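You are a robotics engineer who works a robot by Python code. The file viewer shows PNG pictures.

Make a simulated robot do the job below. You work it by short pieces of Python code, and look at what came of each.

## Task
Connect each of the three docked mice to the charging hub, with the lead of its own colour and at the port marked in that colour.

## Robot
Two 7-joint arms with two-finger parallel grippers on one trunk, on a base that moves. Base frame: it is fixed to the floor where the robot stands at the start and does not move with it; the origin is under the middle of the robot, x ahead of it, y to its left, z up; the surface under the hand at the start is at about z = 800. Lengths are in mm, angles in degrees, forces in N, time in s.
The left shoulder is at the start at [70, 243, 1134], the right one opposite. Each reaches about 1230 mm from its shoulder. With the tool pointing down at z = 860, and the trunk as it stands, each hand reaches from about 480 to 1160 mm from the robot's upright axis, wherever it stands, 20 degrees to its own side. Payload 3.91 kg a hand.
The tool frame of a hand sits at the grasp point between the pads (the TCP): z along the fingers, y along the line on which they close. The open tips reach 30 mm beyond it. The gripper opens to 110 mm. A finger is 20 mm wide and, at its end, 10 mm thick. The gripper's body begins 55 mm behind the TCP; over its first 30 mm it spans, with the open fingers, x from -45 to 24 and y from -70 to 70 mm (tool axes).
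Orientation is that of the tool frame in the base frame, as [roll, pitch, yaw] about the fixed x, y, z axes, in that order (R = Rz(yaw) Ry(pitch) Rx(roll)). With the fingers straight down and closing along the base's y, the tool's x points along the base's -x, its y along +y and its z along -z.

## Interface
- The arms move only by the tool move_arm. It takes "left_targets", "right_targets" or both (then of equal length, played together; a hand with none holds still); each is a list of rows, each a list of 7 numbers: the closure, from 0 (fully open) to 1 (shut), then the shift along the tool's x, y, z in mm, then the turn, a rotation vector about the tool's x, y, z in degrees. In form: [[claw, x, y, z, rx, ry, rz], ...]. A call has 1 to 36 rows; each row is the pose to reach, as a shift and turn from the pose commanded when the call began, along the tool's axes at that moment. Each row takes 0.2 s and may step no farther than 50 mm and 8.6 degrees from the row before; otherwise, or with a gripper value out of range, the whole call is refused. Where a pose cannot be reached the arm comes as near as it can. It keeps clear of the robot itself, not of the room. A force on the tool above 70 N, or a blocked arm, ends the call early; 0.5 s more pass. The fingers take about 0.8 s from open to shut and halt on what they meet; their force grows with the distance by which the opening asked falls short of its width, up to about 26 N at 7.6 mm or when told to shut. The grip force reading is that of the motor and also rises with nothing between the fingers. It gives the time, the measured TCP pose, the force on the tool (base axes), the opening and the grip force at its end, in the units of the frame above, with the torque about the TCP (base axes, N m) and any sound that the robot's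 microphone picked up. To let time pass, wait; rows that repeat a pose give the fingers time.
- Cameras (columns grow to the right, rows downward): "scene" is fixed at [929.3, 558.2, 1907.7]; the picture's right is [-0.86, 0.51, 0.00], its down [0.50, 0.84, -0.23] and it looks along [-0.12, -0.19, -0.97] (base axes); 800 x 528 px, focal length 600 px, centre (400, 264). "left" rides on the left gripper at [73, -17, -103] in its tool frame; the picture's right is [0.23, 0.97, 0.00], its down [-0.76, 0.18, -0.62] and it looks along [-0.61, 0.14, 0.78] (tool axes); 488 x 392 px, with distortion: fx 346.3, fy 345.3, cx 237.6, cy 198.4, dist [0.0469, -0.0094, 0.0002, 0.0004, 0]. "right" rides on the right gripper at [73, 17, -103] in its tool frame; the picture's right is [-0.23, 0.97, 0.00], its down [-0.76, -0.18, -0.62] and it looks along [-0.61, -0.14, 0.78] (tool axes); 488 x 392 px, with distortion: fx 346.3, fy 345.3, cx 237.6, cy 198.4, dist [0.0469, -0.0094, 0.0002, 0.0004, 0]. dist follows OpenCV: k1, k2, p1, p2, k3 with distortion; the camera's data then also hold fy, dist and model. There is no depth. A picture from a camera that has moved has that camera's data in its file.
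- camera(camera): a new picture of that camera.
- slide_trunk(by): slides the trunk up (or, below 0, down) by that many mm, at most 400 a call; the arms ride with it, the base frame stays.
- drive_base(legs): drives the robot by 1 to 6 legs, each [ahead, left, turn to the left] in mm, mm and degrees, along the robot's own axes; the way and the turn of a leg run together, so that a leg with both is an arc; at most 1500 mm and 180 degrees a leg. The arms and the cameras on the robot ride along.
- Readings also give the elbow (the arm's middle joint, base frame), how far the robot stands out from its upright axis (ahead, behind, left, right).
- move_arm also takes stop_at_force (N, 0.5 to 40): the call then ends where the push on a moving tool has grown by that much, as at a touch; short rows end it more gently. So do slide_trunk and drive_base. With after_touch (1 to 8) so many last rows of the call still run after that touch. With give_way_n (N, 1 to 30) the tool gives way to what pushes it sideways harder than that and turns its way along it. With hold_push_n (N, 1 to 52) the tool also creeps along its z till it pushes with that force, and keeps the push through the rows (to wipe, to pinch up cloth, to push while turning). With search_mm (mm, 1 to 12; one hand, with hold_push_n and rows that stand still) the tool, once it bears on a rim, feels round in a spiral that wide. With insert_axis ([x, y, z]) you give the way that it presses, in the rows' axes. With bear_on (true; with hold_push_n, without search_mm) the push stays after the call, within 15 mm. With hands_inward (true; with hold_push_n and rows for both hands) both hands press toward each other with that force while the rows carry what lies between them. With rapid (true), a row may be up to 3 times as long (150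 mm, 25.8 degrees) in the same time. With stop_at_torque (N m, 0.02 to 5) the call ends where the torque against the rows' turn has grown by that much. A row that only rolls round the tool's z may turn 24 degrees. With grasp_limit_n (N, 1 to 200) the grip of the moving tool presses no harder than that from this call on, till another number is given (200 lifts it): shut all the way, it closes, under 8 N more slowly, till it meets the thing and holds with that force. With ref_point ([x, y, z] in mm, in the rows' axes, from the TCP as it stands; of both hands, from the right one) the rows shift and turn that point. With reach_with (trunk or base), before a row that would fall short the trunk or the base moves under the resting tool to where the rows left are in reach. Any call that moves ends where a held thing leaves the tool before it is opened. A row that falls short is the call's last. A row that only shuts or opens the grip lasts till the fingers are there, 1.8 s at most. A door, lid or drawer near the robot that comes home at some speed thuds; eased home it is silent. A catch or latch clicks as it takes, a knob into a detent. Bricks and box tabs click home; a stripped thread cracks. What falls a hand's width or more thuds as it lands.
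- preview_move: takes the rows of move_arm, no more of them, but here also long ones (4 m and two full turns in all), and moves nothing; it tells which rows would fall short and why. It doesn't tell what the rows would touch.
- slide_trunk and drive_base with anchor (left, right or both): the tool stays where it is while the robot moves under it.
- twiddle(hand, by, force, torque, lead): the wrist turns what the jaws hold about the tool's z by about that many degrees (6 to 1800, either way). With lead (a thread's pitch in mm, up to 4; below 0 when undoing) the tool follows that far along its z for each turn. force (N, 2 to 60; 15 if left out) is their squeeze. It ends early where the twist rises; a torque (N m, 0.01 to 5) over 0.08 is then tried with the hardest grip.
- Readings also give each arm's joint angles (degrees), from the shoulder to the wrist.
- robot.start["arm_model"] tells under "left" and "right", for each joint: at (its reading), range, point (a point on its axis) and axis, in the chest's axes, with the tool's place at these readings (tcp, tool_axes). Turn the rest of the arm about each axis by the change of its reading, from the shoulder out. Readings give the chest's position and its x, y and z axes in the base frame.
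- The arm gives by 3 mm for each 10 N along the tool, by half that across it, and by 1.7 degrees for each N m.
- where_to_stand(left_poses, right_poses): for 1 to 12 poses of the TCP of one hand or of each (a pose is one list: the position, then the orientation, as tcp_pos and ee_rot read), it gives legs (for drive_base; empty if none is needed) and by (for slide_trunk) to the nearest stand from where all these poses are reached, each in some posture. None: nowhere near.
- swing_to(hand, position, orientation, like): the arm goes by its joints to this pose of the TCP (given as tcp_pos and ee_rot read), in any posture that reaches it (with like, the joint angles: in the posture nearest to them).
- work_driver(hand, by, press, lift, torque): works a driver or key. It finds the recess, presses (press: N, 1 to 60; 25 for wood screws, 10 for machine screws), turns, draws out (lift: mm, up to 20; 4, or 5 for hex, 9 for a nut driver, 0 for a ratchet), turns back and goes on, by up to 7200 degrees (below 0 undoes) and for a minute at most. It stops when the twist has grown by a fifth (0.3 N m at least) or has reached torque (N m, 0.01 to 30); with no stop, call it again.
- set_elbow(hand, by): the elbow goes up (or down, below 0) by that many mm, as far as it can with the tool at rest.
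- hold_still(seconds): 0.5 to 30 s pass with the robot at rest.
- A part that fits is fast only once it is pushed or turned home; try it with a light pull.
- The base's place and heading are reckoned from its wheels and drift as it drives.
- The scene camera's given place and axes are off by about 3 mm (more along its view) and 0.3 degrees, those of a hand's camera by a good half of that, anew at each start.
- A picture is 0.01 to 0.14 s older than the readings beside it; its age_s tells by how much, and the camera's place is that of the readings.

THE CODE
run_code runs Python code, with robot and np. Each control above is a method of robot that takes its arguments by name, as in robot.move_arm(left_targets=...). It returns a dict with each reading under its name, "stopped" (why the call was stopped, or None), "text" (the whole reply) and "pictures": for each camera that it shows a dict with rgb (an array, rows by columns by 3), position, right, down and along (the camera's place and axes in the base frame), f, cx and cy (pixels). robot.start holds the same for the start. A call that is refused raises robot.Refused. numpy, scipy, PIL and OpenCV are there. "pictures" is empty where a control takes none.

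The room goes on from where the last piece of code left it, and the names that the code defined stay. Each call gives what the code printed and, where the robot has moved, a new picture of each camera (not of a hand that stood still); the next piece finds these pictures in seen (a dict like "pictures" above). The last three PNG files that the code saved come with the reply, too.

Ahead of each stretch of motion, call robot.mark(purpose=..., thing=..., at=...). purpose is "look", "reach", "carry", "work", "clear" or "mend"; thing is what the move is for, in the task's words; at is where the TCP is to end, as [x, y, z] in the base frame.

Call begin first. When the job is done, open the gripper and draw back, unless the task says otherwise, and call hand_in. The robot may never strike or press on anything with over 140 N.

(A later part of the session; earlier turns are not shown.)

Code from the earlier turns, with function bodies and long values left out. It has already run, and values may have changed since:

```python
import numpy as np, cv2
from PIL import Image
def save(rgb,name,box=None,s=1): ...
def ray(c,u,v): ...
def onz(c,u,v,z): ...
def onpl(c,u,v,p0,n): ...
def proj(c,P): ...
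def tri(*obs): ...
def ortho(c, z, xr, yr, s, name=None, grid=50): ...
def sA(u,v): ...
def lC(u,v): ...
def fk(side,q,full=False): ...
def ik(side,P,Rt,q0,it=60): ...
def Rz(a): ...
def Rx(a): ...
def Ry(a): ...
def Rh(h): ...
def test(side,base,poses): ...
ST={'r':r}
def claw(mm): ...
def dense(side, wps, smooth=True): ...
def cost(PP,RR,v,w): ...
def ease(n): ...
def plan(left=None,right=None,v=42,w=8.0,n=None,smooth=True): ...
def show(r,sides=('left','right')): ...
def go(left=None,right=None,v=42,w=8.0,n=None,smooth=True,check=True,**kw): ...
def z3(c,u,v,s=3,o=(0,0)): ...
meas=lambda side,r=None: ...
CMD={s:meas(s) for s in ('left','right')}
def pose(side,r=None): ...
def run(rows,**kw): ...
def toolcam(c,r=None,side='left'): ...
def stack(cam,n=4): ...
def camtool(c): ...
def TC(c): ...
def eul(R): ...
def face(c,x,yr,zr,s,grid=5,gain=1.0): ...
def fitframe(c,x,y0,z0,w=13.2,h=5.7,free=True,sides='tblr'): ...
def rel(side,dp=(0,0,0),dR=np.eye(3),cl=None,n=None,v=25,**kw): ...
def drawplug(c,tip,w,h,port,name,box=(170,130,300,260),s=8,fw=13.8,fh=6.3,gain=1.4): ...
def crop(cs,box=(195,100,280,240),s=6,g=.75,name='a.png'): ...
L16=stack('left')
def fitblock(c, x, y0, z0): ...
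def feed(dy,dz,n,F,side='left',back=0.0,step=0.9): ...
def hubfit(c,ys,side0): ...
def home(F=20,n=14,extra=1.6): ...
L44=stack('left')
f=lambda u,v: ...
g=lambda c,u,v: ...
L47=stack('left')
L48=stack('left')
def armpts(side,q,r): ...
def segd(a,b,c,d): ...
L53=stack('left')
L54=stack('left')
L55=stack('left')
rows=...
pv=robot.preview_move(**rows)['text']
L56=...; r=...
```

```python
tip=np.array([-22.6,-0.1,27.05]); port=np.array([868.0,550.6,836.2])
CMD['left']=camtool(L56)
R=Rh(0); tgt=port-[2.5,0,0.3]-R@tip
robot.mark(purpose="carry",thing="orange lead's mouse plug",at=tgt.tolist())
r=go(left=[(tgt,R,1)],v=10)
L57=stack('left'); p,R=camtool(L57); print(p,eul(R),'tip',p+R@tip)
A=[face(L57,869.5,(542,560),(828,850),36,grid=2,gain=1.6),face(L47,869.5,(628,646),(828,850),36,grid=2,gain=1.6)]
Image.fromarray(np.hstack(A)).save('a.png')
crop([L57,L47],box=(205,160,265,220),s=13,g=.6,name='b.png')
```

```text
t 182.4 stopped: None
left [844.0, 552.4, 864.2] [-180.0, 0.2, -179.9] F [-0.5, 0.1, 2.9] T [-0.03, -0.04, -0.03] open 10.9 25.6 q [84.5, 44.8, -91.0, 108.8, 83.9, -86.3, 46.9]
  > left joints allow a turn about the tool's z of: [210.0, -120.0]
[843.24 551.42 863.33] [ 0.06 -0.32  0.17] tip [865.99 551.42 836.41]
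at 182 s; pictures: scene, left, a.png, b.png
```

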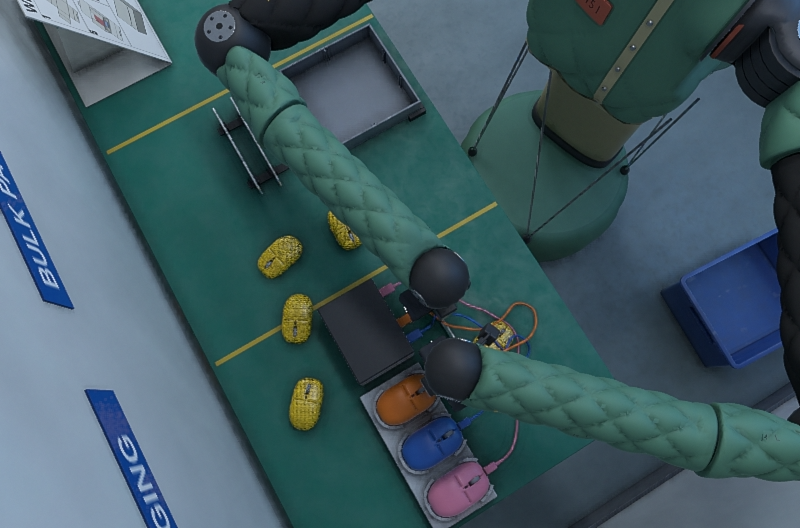

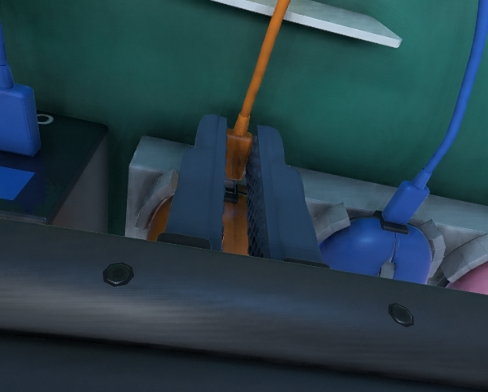

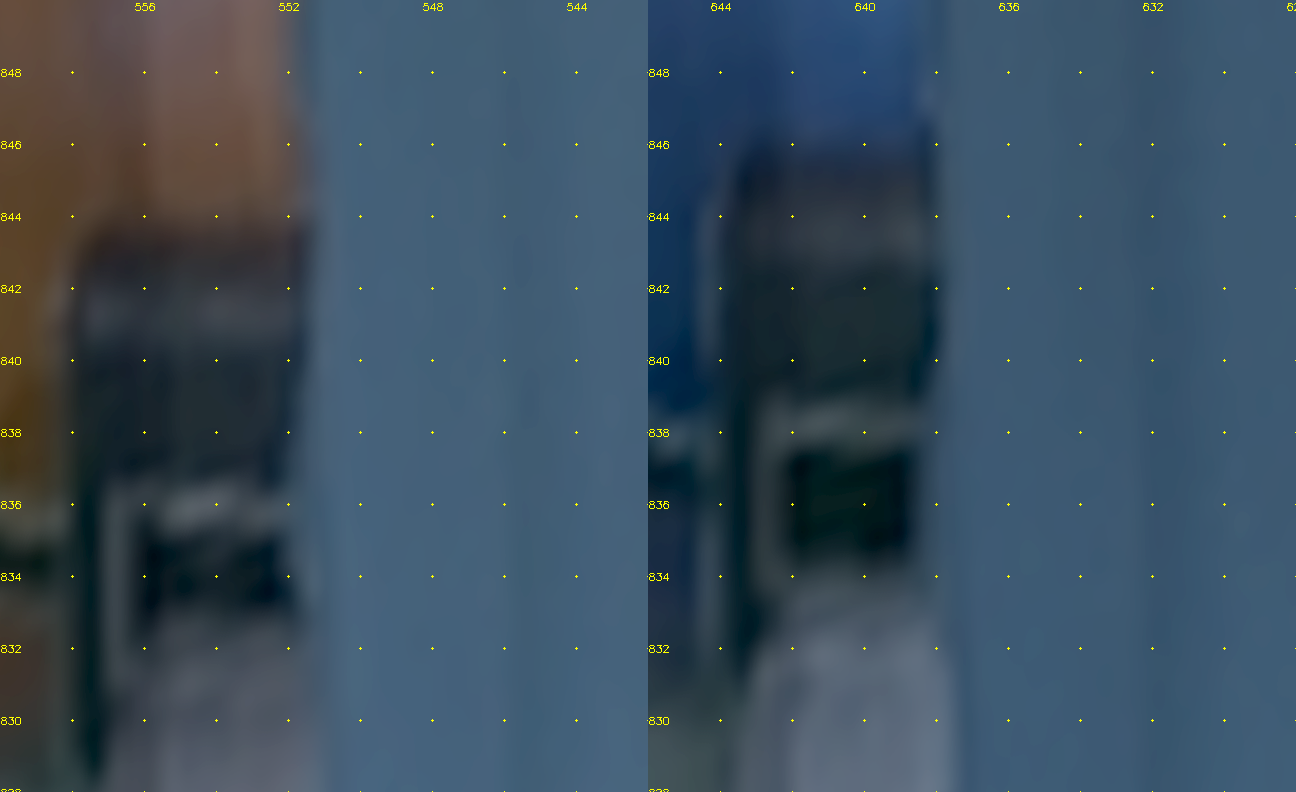

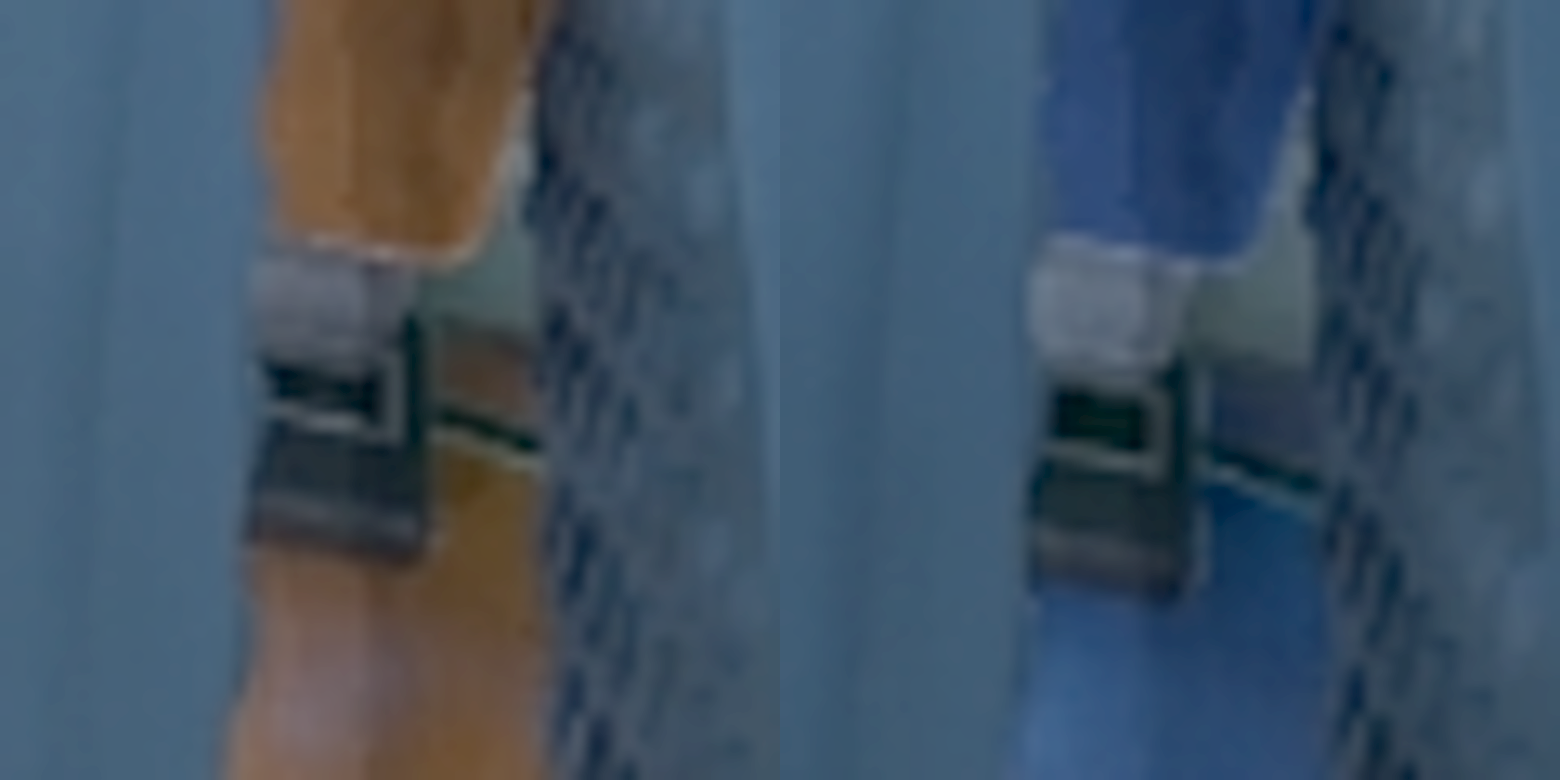

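```python
r=robot.hold_still(seconds=0.5); ST['r']=r; show(r)
```

```text
t 182.9 stopped: None
left [843.9, 552.5, 864.2] [-180.0, 0.2, -179.9] F [0.1, 0.9, 3.2] T [0.01, -0.05, 0.0] open 10.9 25.8 q [84.5, 44.8, -91.0, 108.8, 83.9, -86.2, 46.8]
right [791.5, 428.3, 855.3] [-179.9, -0.4, -89.8] F [-0.4, 0.2, -0.1] T [-0.01, -0.01, 0.03] open 1.2 25.7 q [81.1, 24.5, -89.1, 110.5, -99.0, 90.5, -166.8]
  > left_mean force: [-0.42, 0.33, 2.63]
  > right_mean force: [-0.06, 0.11, -0.43]
at 183 s; pictures: scene
```

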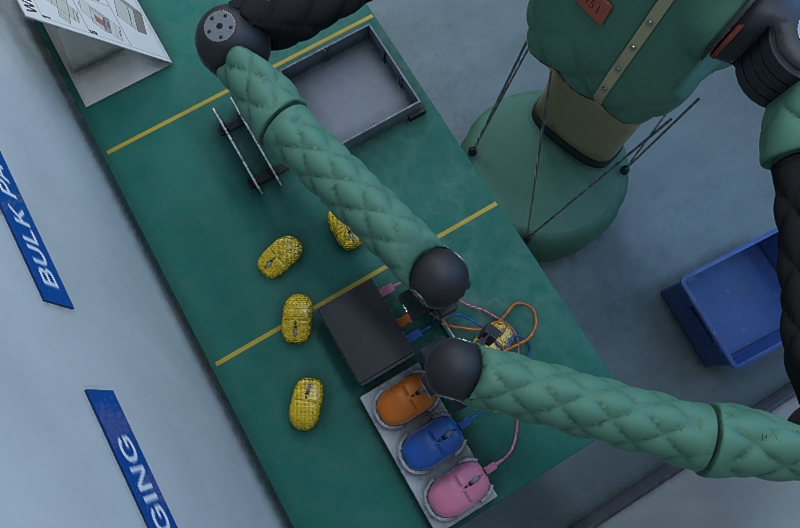

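```python
robot.mark(purpose="work",thing="orange lead's plug into the orange mouse",at=[852,551.3,863.8])
r=feed(0.0,1.0,11,7,back=0.3)
L58=stack('left'); p,R=camtool(L58); print(p,eul(R),'tip',p+R@tip)
crop([L58,L48],box=(205,160,265,220),s=13,g=.6)
```

```text
t 185.1 stopped: stopped in row 9 (left hand): the force on the tool changed by as much as was asked; the commanded pose now lies on the row's line, as far along as the tool got
left [846.7, 552.6, 864.1] [180.0, 0.1, -179.9] F [-2.1, -0.9, 1.2] T [0.03, 0.04, -0.01] open 10.9 25.9 q [84.5, 44.5, -90.9, 108.2, 84.1, -86.5, 46.5]
  > left joints allow a turn about the tool's z of: [210.0, -120.0]
  > stopped in row 9 (left hand): the force on the tool changed by as much as was asked; the commanded pose now lies on the row's line, as far along as the tool got
[846.77 552.98 864.02] [ 0.   -0.09 -0.02] tip [869.42 552.88 837.  ]
at 185 s; pictures: scene, left, a.png
```

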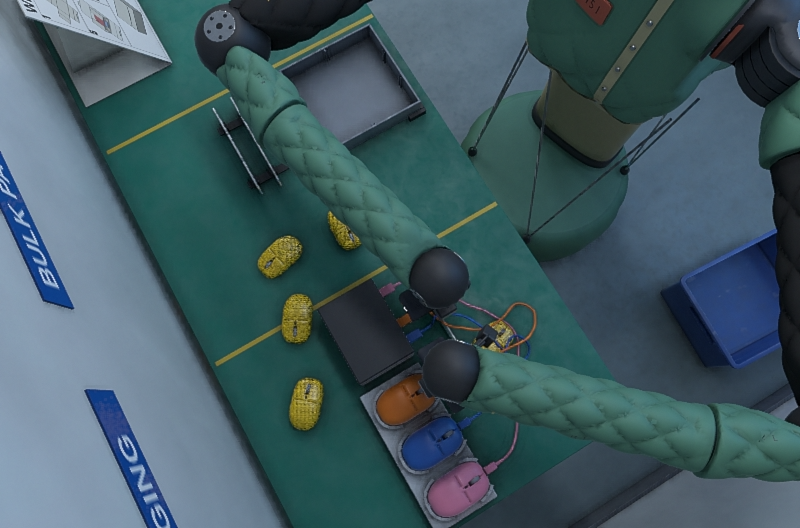

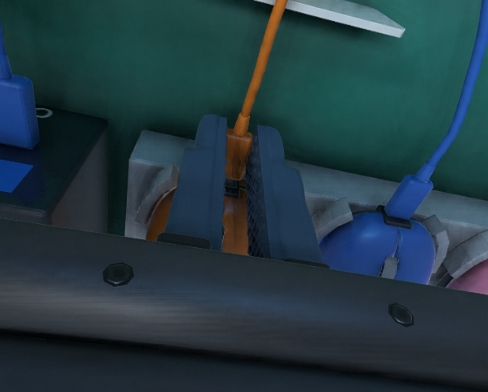

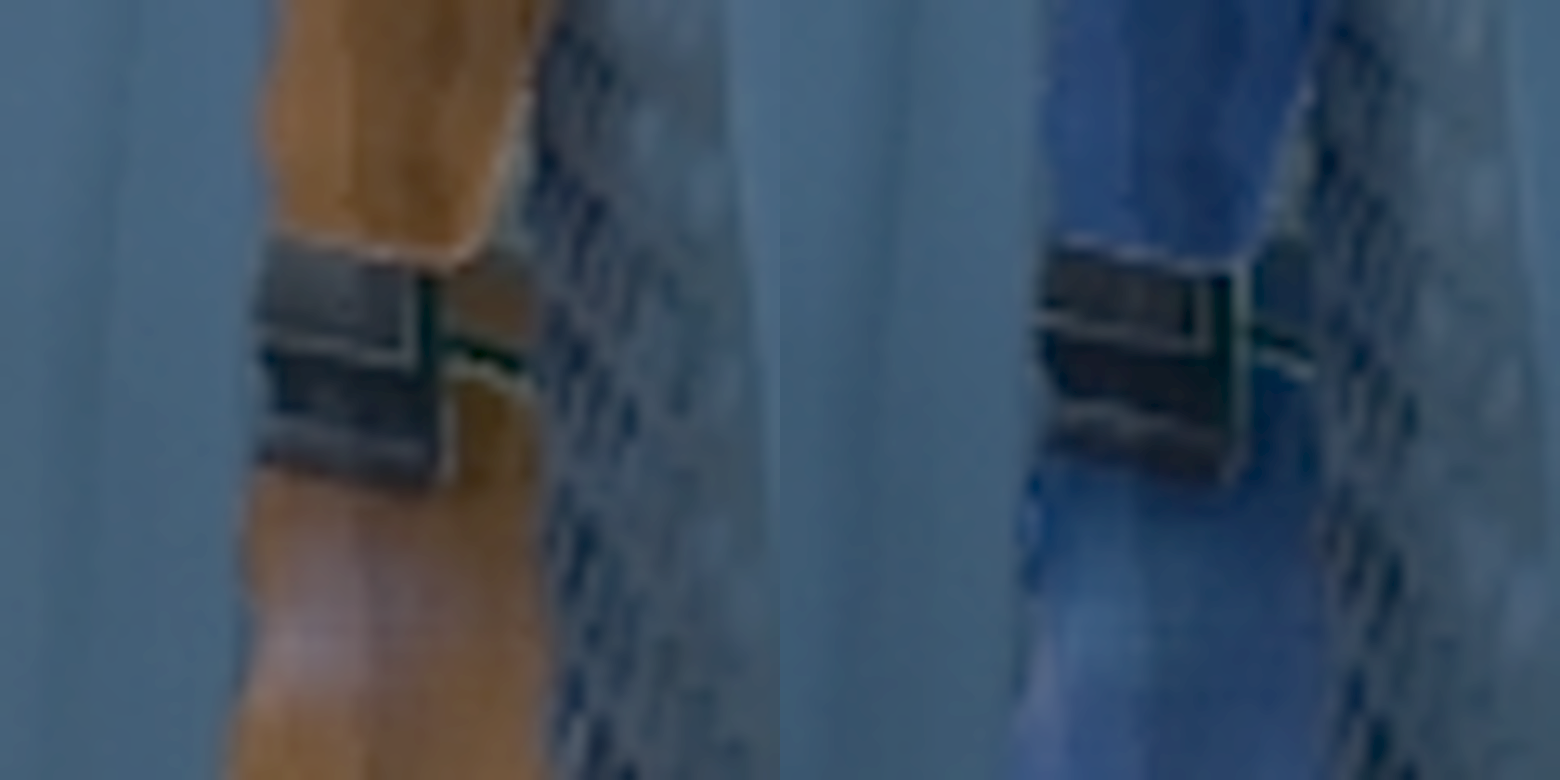

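```python
r,L59=home(19,n=15,extra=2.8)
```

```text
t 188.5 stopped: stopped in row 14 (left hand): the force on the tool changed by as much as was asked; the commanded pose now lies on the row's line, as far along as the tool got
left [852.0, 552.9, 864.7] [-180.0, -0.5, 179.9] F [-4.5, 0.0, 1.6] T [-0.02, 0.09, -0.02] open 10.9 26.0 q [84.4, 43.9, -90.7, 107.2, 84.5, -87.0, 45.9]
  > left joints allow a turn about the tool's z of: [210.0, -130.0]
  > heard: snap
  > stopped in row 14 (left hand): the force on the tool changed by as much as was asked; the commanded pose now lies on the row's line, as far along as the tool got
[852.49 551.54 863.43]
t 189.5 stopped: None
left [850.0, 553.2, 863.3] [-179.8, 0.4, 179.9] F [2.8, -0.1, -1.3] T [0.0, -0.05, -0.01] open 10.9 25.9 q [84.2, 44.4, -90.5, 107.9, 84.0, -86.4, 46.1]
  > left_mean force: [3.91, 0.17, -1.19]
  > right_mean force: [-0.28, -0.11, -0.72]
  > left joints allow a turn about the tool's z of: [210.0, -120.0]
at 190 s; pictures: scene, left, a.png
```

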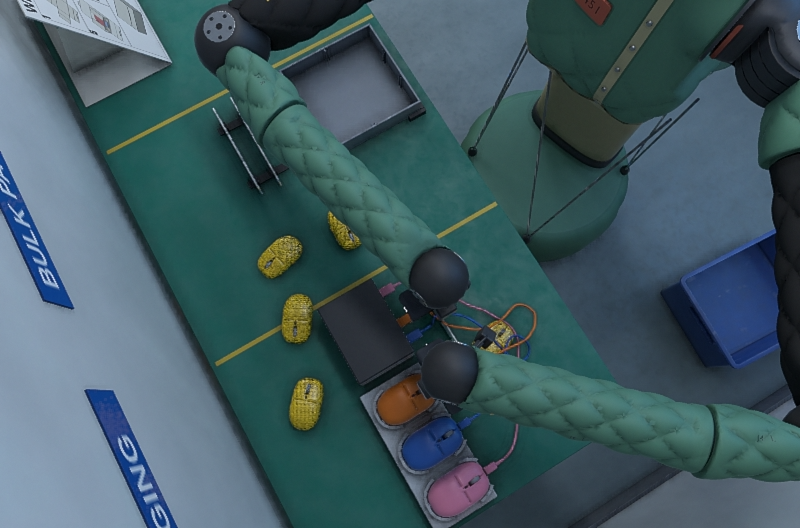

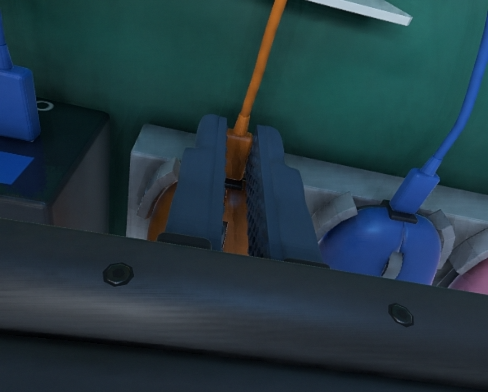

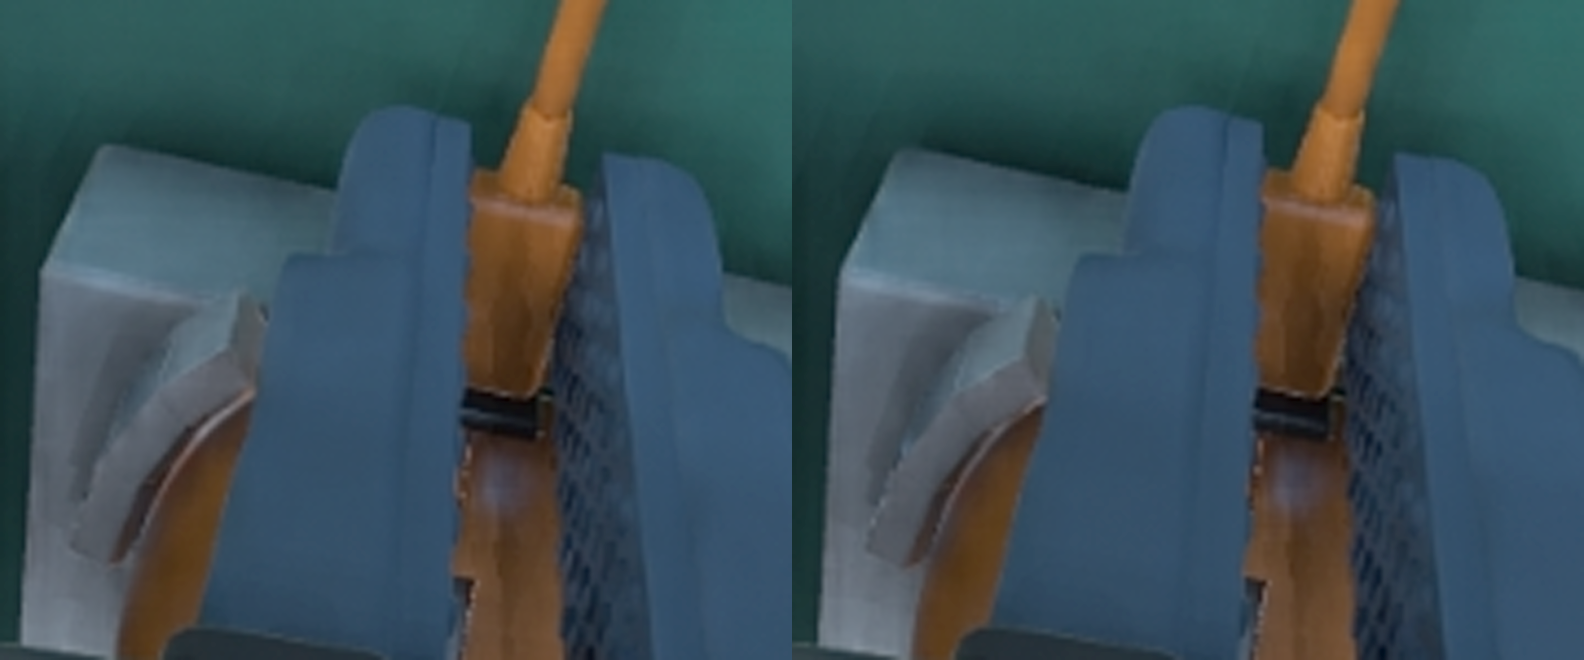

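```python
robot.mark(purpose="clear",thing="orange lead's mouse plug",at=[765,615,1010])
r=run({'left_targets':[[claw(18),-0.8,0,0,0,0,0]]})
CMD['left']=camtool(stack('left',1))
rows=plan(left=[((847,554,905),Rh(0),claw(18)),((825,590,965),Rh(-15),claw(50)),((765,615,1010),Rh(-62),0)],v=35)
pv=robot.preview_move(**rows)['text'];print(pv)
if 'every row' in pv:
    r=run(rows); show(r,['right'])
    L60=stack('left'); sc13=stack('scene'); ortho(sc13,838,(700,900),(340,660),4.6,'b.png',grid=10); save(L60['rgb'],'a.png',(90,20,400,270),5)
```

```text
t 191.2 stopped: None
left [848.7, 552.5, 865.0] [-179.6, 0.1, 179.9] F [0.6, 0.4, 0.2] T [-0.03, 0.01, -0.01] open 17.9 0.2 q [84.2, 44.4, -90.4, 107.8, 84.3, -86.5, 46.0]
  > left joints allow a turn about the tool's z of: [210.0, -120.0]
every row is in reach
t 194.4 stopped: None
left [762.9, 613.3, 1009.5] [179.9, 0.1, 118.1] F [0.6, -0.5, 0.5] T [-0.03, 0.02, -0.01] open 109.9 0.0 q [91.5, 55.5, -83.6, 117.4, 93.7, -96.1, -17.3]
  > left joints allow a turn about the tool's z of: [150.0, -190.0]
t 194.4 stopped: None
right [791.5, 428.4, 855.3] [-180.0, -0.4, -89.8] F [-0.7, 0.0, -0.3] T [-0.05, 0.0, 0.01] open 1.2 25.7 q [80.9, 24.6, -89.1, 110.4, -99.2, 90.4, -166.9]
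  > left joints allow a turn about the tool's z of: [150.0, -190.0]
at 194 s; pictures: scene, left, b.png, a.png
```

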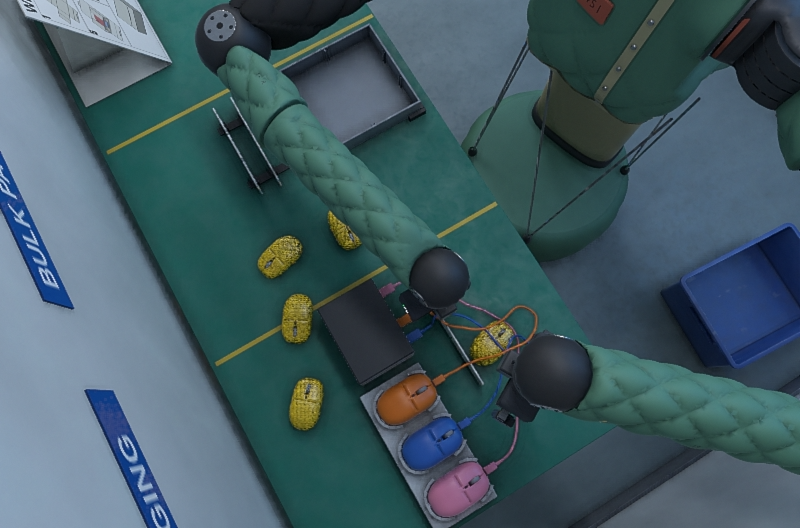

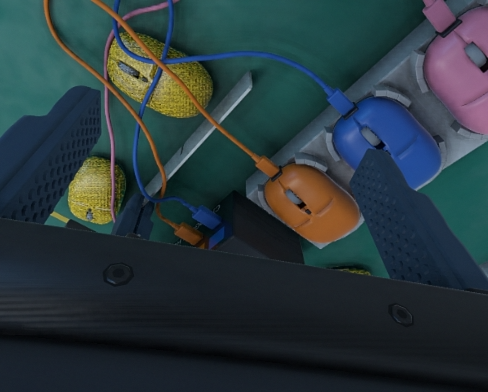

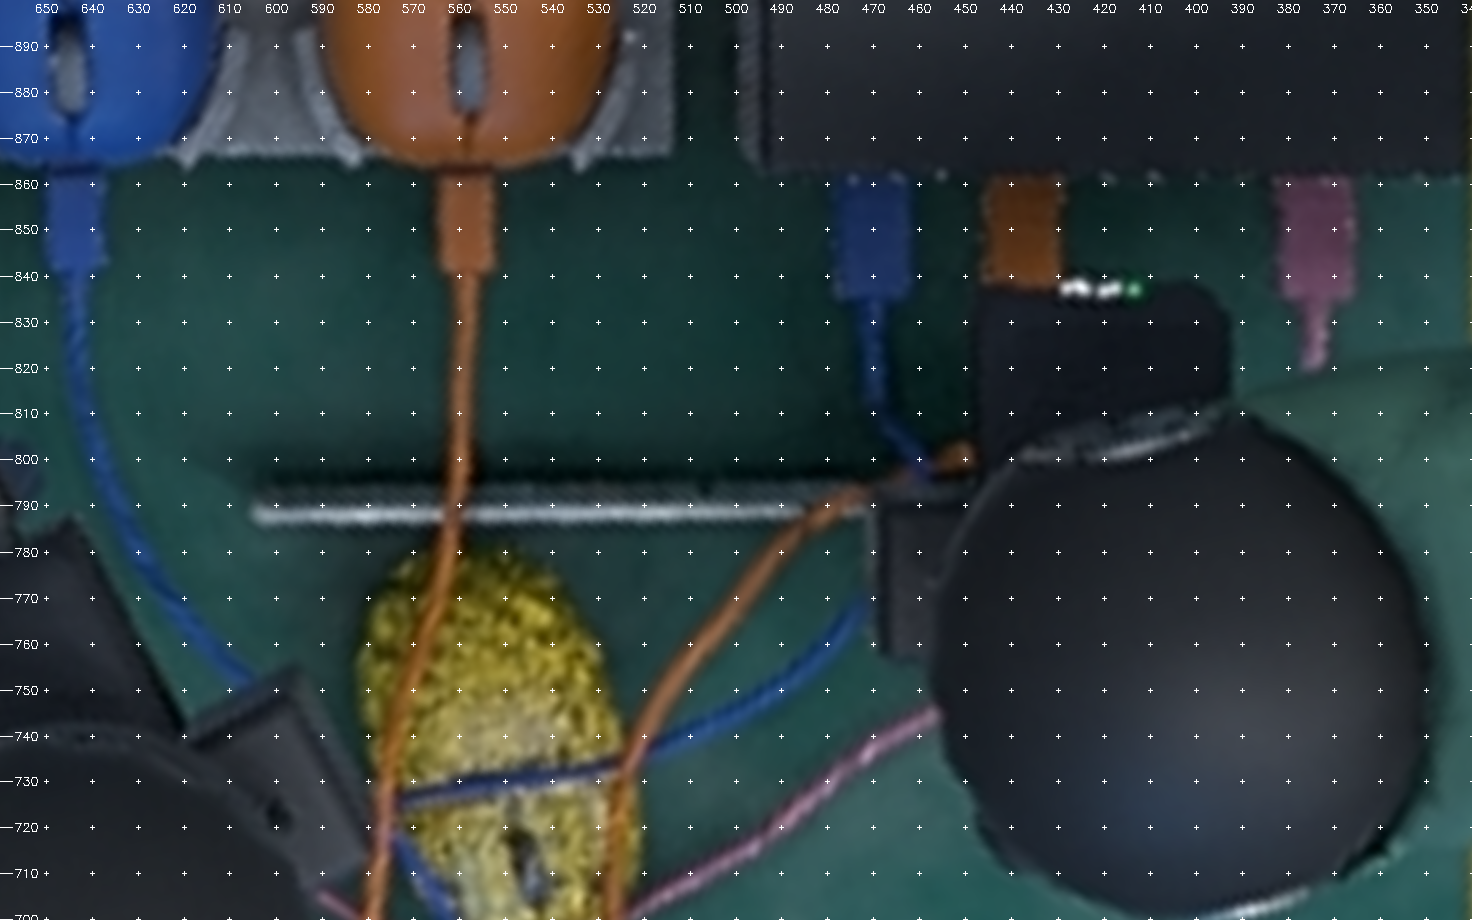

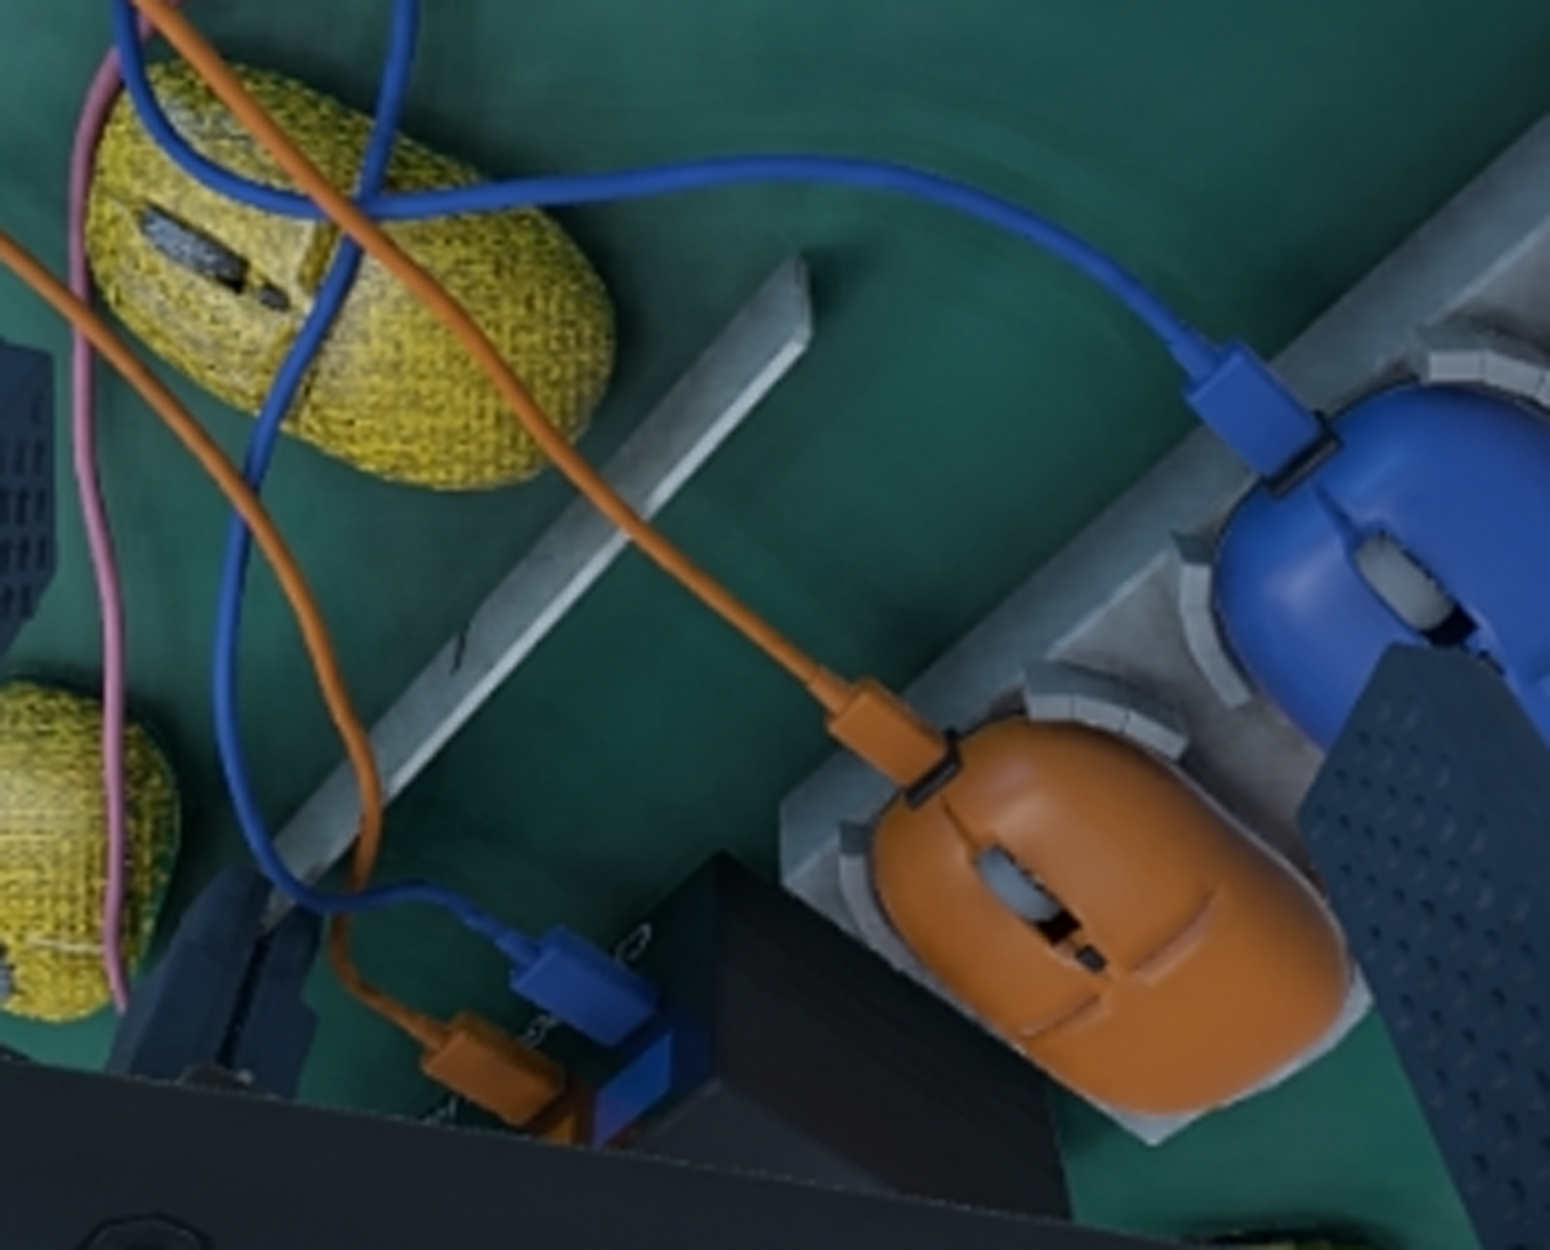

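```python
robot.mark(purpose="carry",thing="divider, back to its place",at=[794.5,421.5,854.3])
rows=[[1,2.5,-1,-0.3,0,-0.2,0],[1,5.5,-2.4,-0.3,0,-0.4,0],[1,7,-3,0,0,-0.4,0]]+[[1,7,-3,0.6*k,0,-0.4,0] for k in range(1,7)]
r=run({'right_targets':rows},stop_at_force=2.5)
L61=stack('left'); R5=stack('right')
crop([L60,L61],box=(100,60,270,260),s=4.6); save(R5['rgb'],'b.png',(60,0,420,270),3)
```

```text
t 196.4 stopped: stopped in row 7 (right hand): the force on the tool changed by as much as was asked; the commanded pose now lies on the row's line, as far along as the tool got
right [795.7, 420.2, 855.0] [-179.9, -0.3, -89.8] F [-0.3, -1.9, 1.2] T [-0.09, 0.03, -0.03] open 1.2 26.4 q [80.8, 25.4, -89.1, 110.9, -99.5, 90.2, -167.2]
  > right joints allow a turn about the tool's z of: [350.0, 0.0]
  > stopped in row 7 (right hand): the force on the tool changed by as much as was asked; the commanded pose now lies on the row's line, as far along as the tool got
at 196 s; pictures: scene, right, a.png, b.png
```

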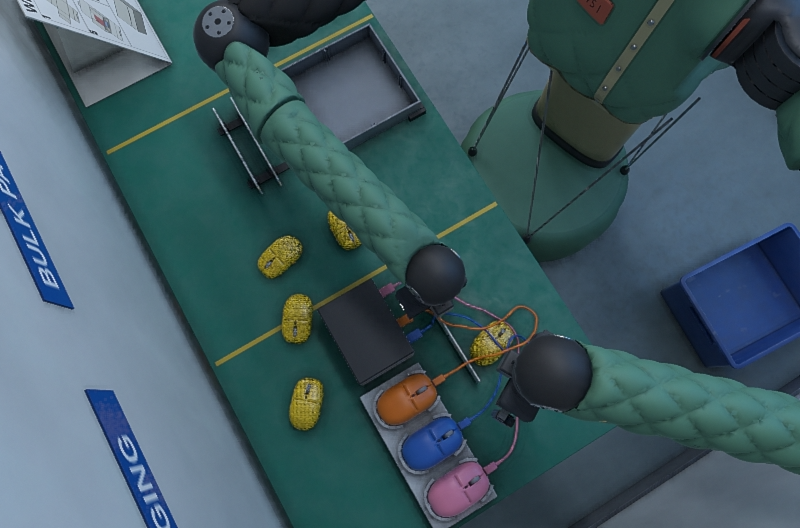

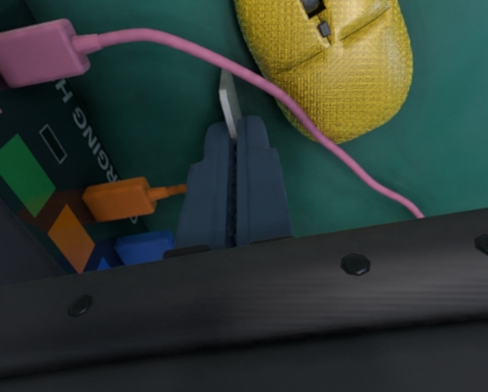

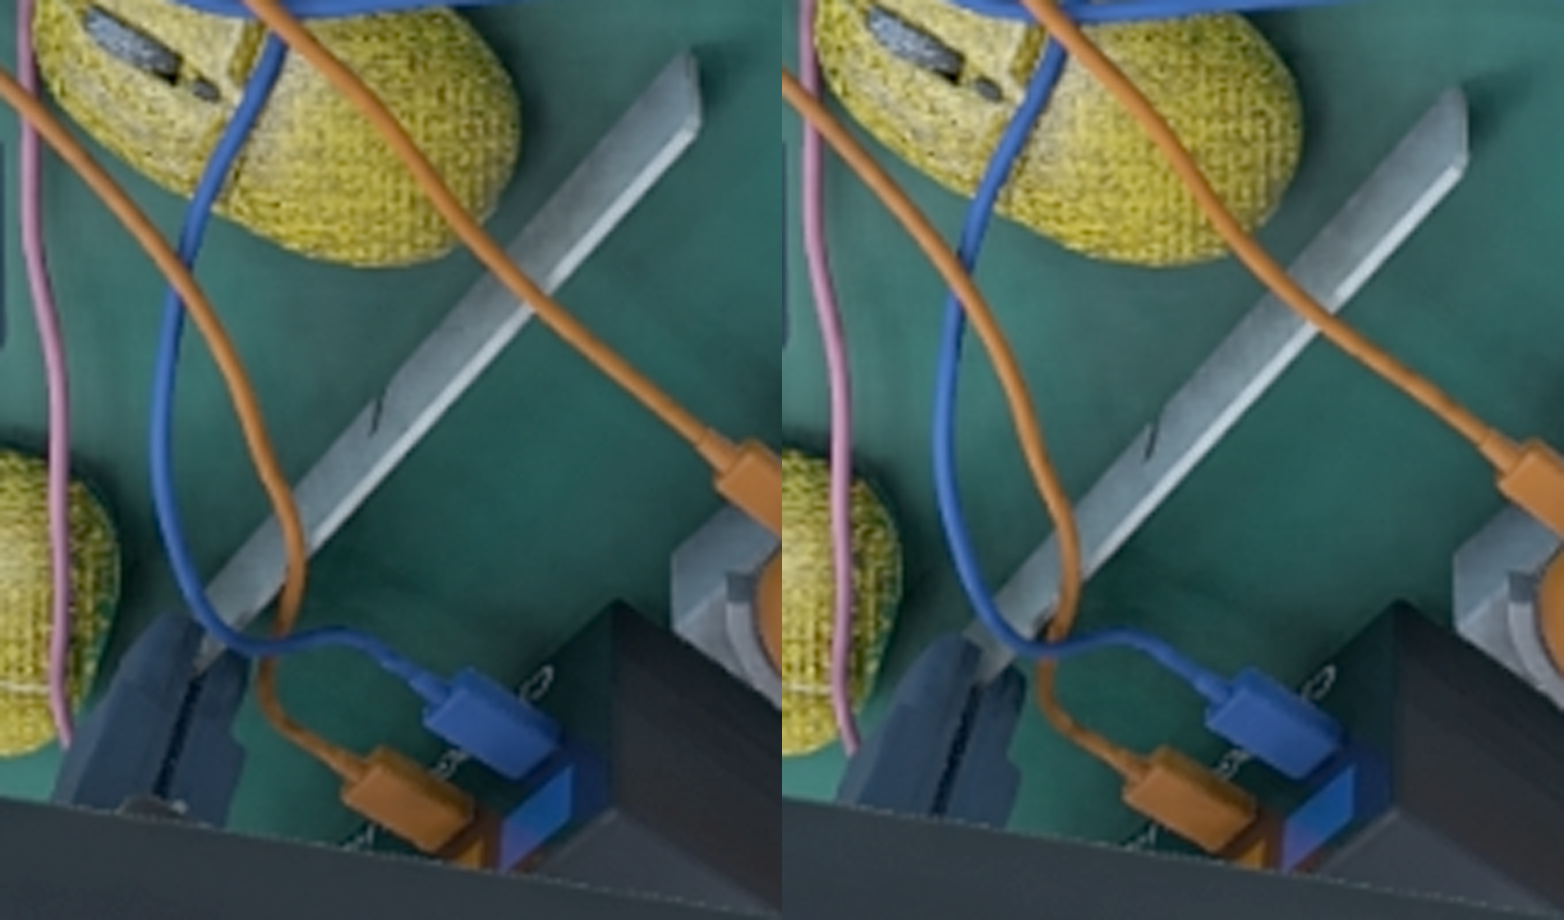

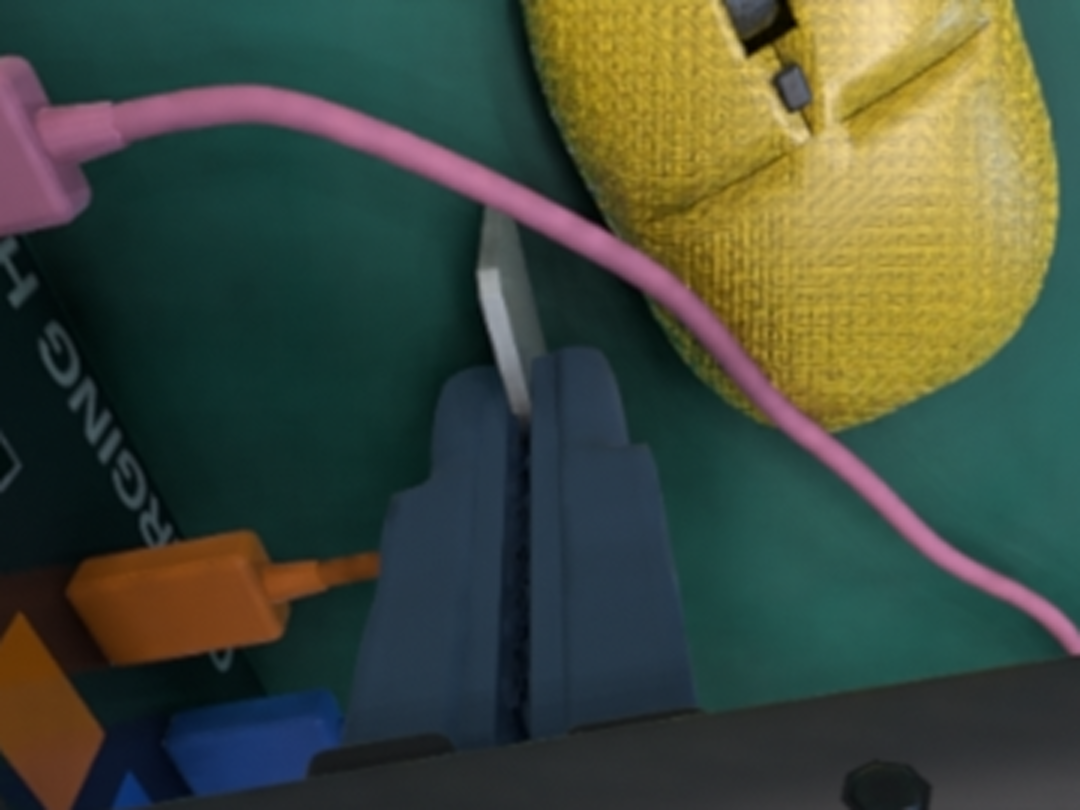

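```python
robot.mark(purpose="clear",thing="divider",at=[795.5,420.5,855])
r=run({'right_targets':[[claw(o),0,0,0,0,0,0] for o in (4,9,9,9,9,9)]})
L62=stack('left'); R6=stack('right')
crop([L61,L62],box=(100,60,270,260),s=4.6); crop([R5,R6],box=(185,40,295,170),s=7,name='b.png')
```

```text
t 197.9 stopped: None
right [795.7, 419.9, 854.7] [-179.9, 0.1, -89.9] F [0.3, 1.0, -0.2] T [0.01, -0.02, 0.01] open 9.0 0.1 q [80.8, 25.6, -89.0, 111.1, -99.5, 90.0, -167.3]
  > left_mean force: [0.02, -0.03, -0.04]
  > right_mean force: [0.12, 0.15, 0.16]
  > right joints allow a turn about the tool's z of: [350.0, 0.0]
at 198 s; pictures: scene, right, a.png, b.png
```

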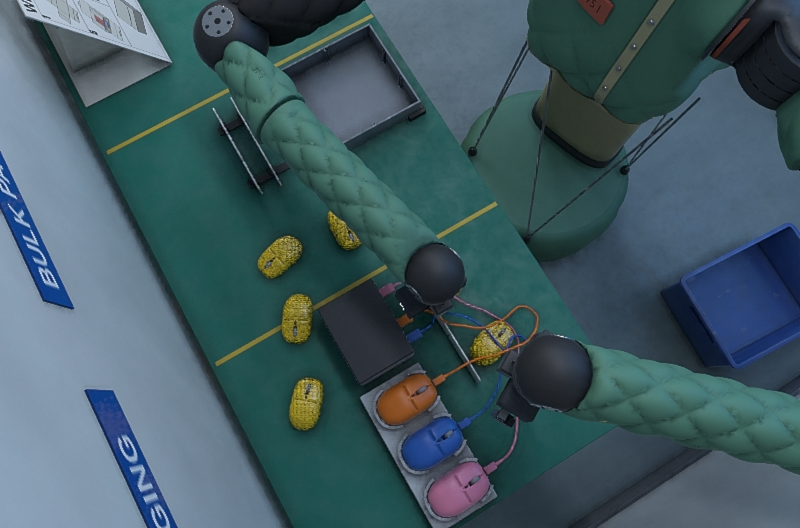

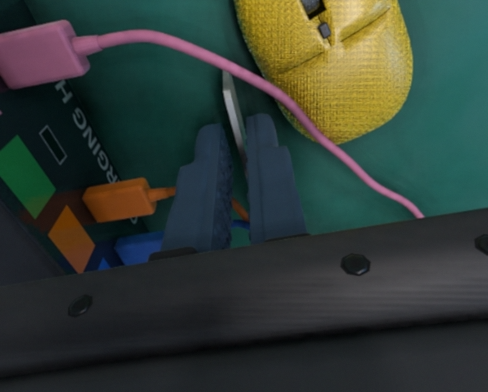

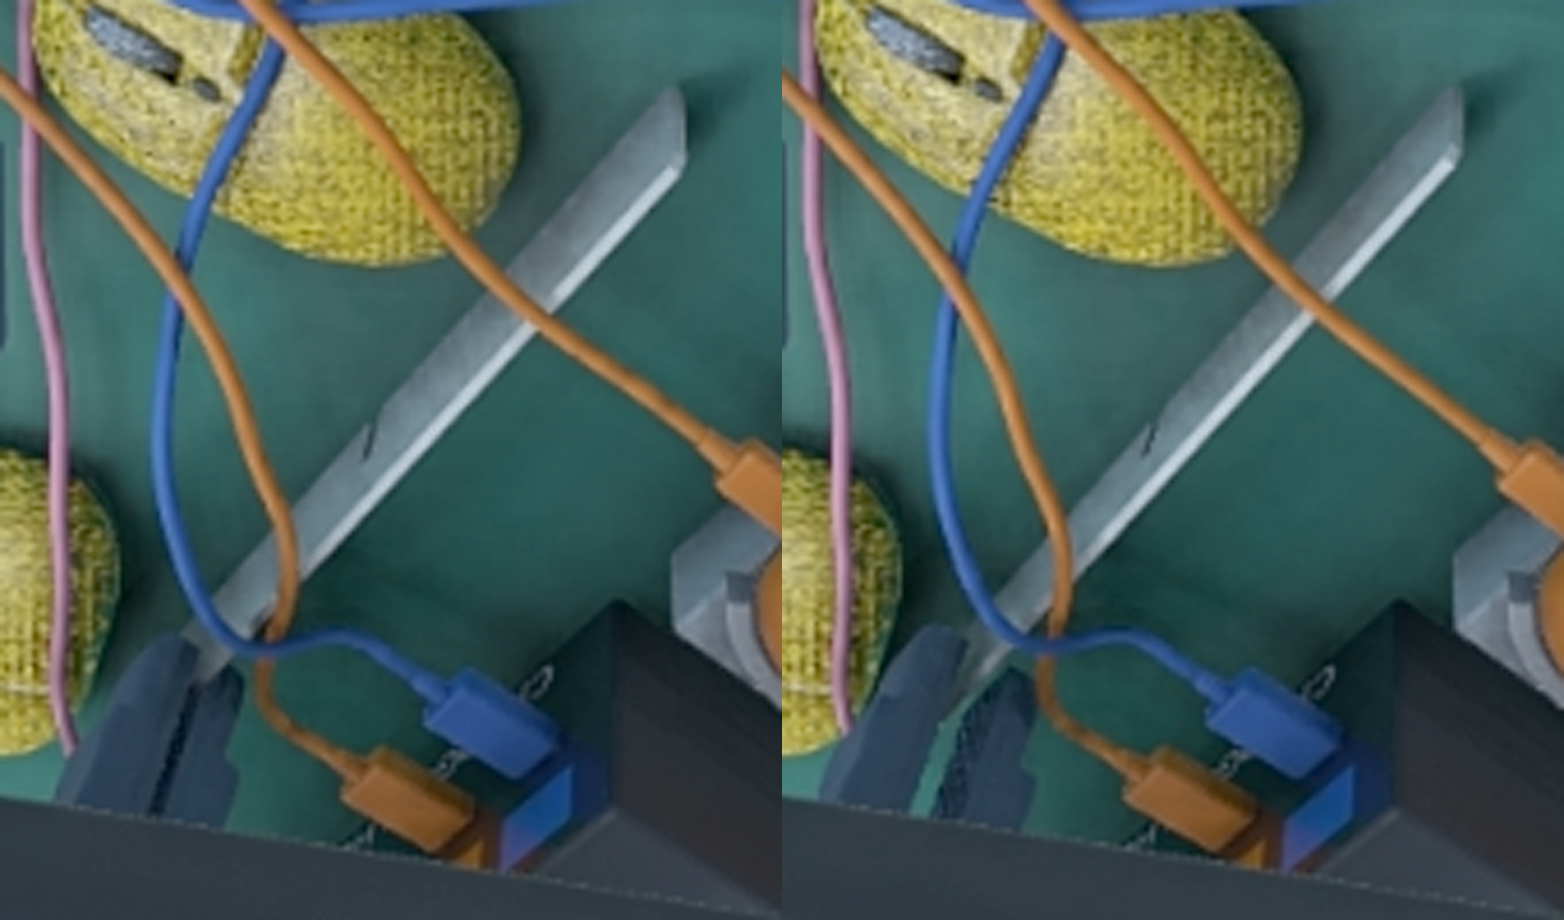

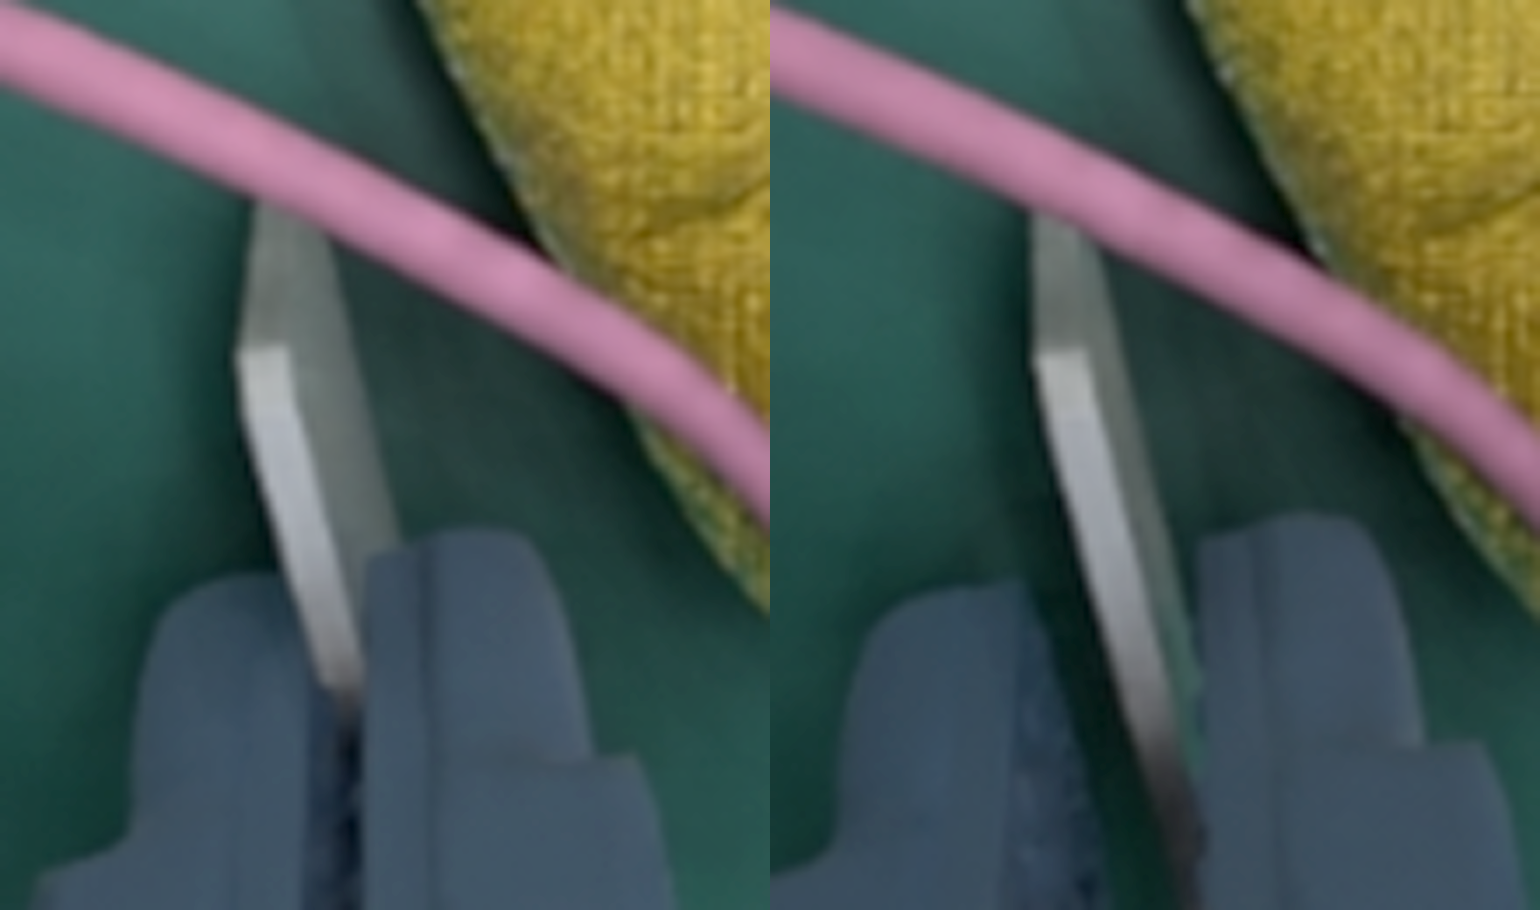

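```python
r=run({'right_targets':[[claw(o),0,0.0,0,0,0,0] for o in (13,16,16,16,16,16,16,16)]})
L63=stack('left'); R7=stack('right')
crop([L62,L63],box=(100,60,270,260),s=4.6); crop([R6,R7],box=(185,40,295,170),s=7,name='b.png')
```

```text
t 200.3 stopped: None
right [796.1, 420.3, 854.9] [-179.9, -0.1, -89.8] F [-0.3, 0.0, 0.2] T [0.0, -0.02, -0.01] open 16.0 0.2 q [80.8, 25.5, -89.0, 110.9, -99.4, 90.1, -167.3]
  > left_mean force: [0.05, -0.12, -0.06]
  > right_mean force: [0.03, -0.03, -0.07]
  > right joints allow a turn about the tool's z of: [350.0, 0.0]
at 200 s; pictures: scene, right, a.png, b.png
```

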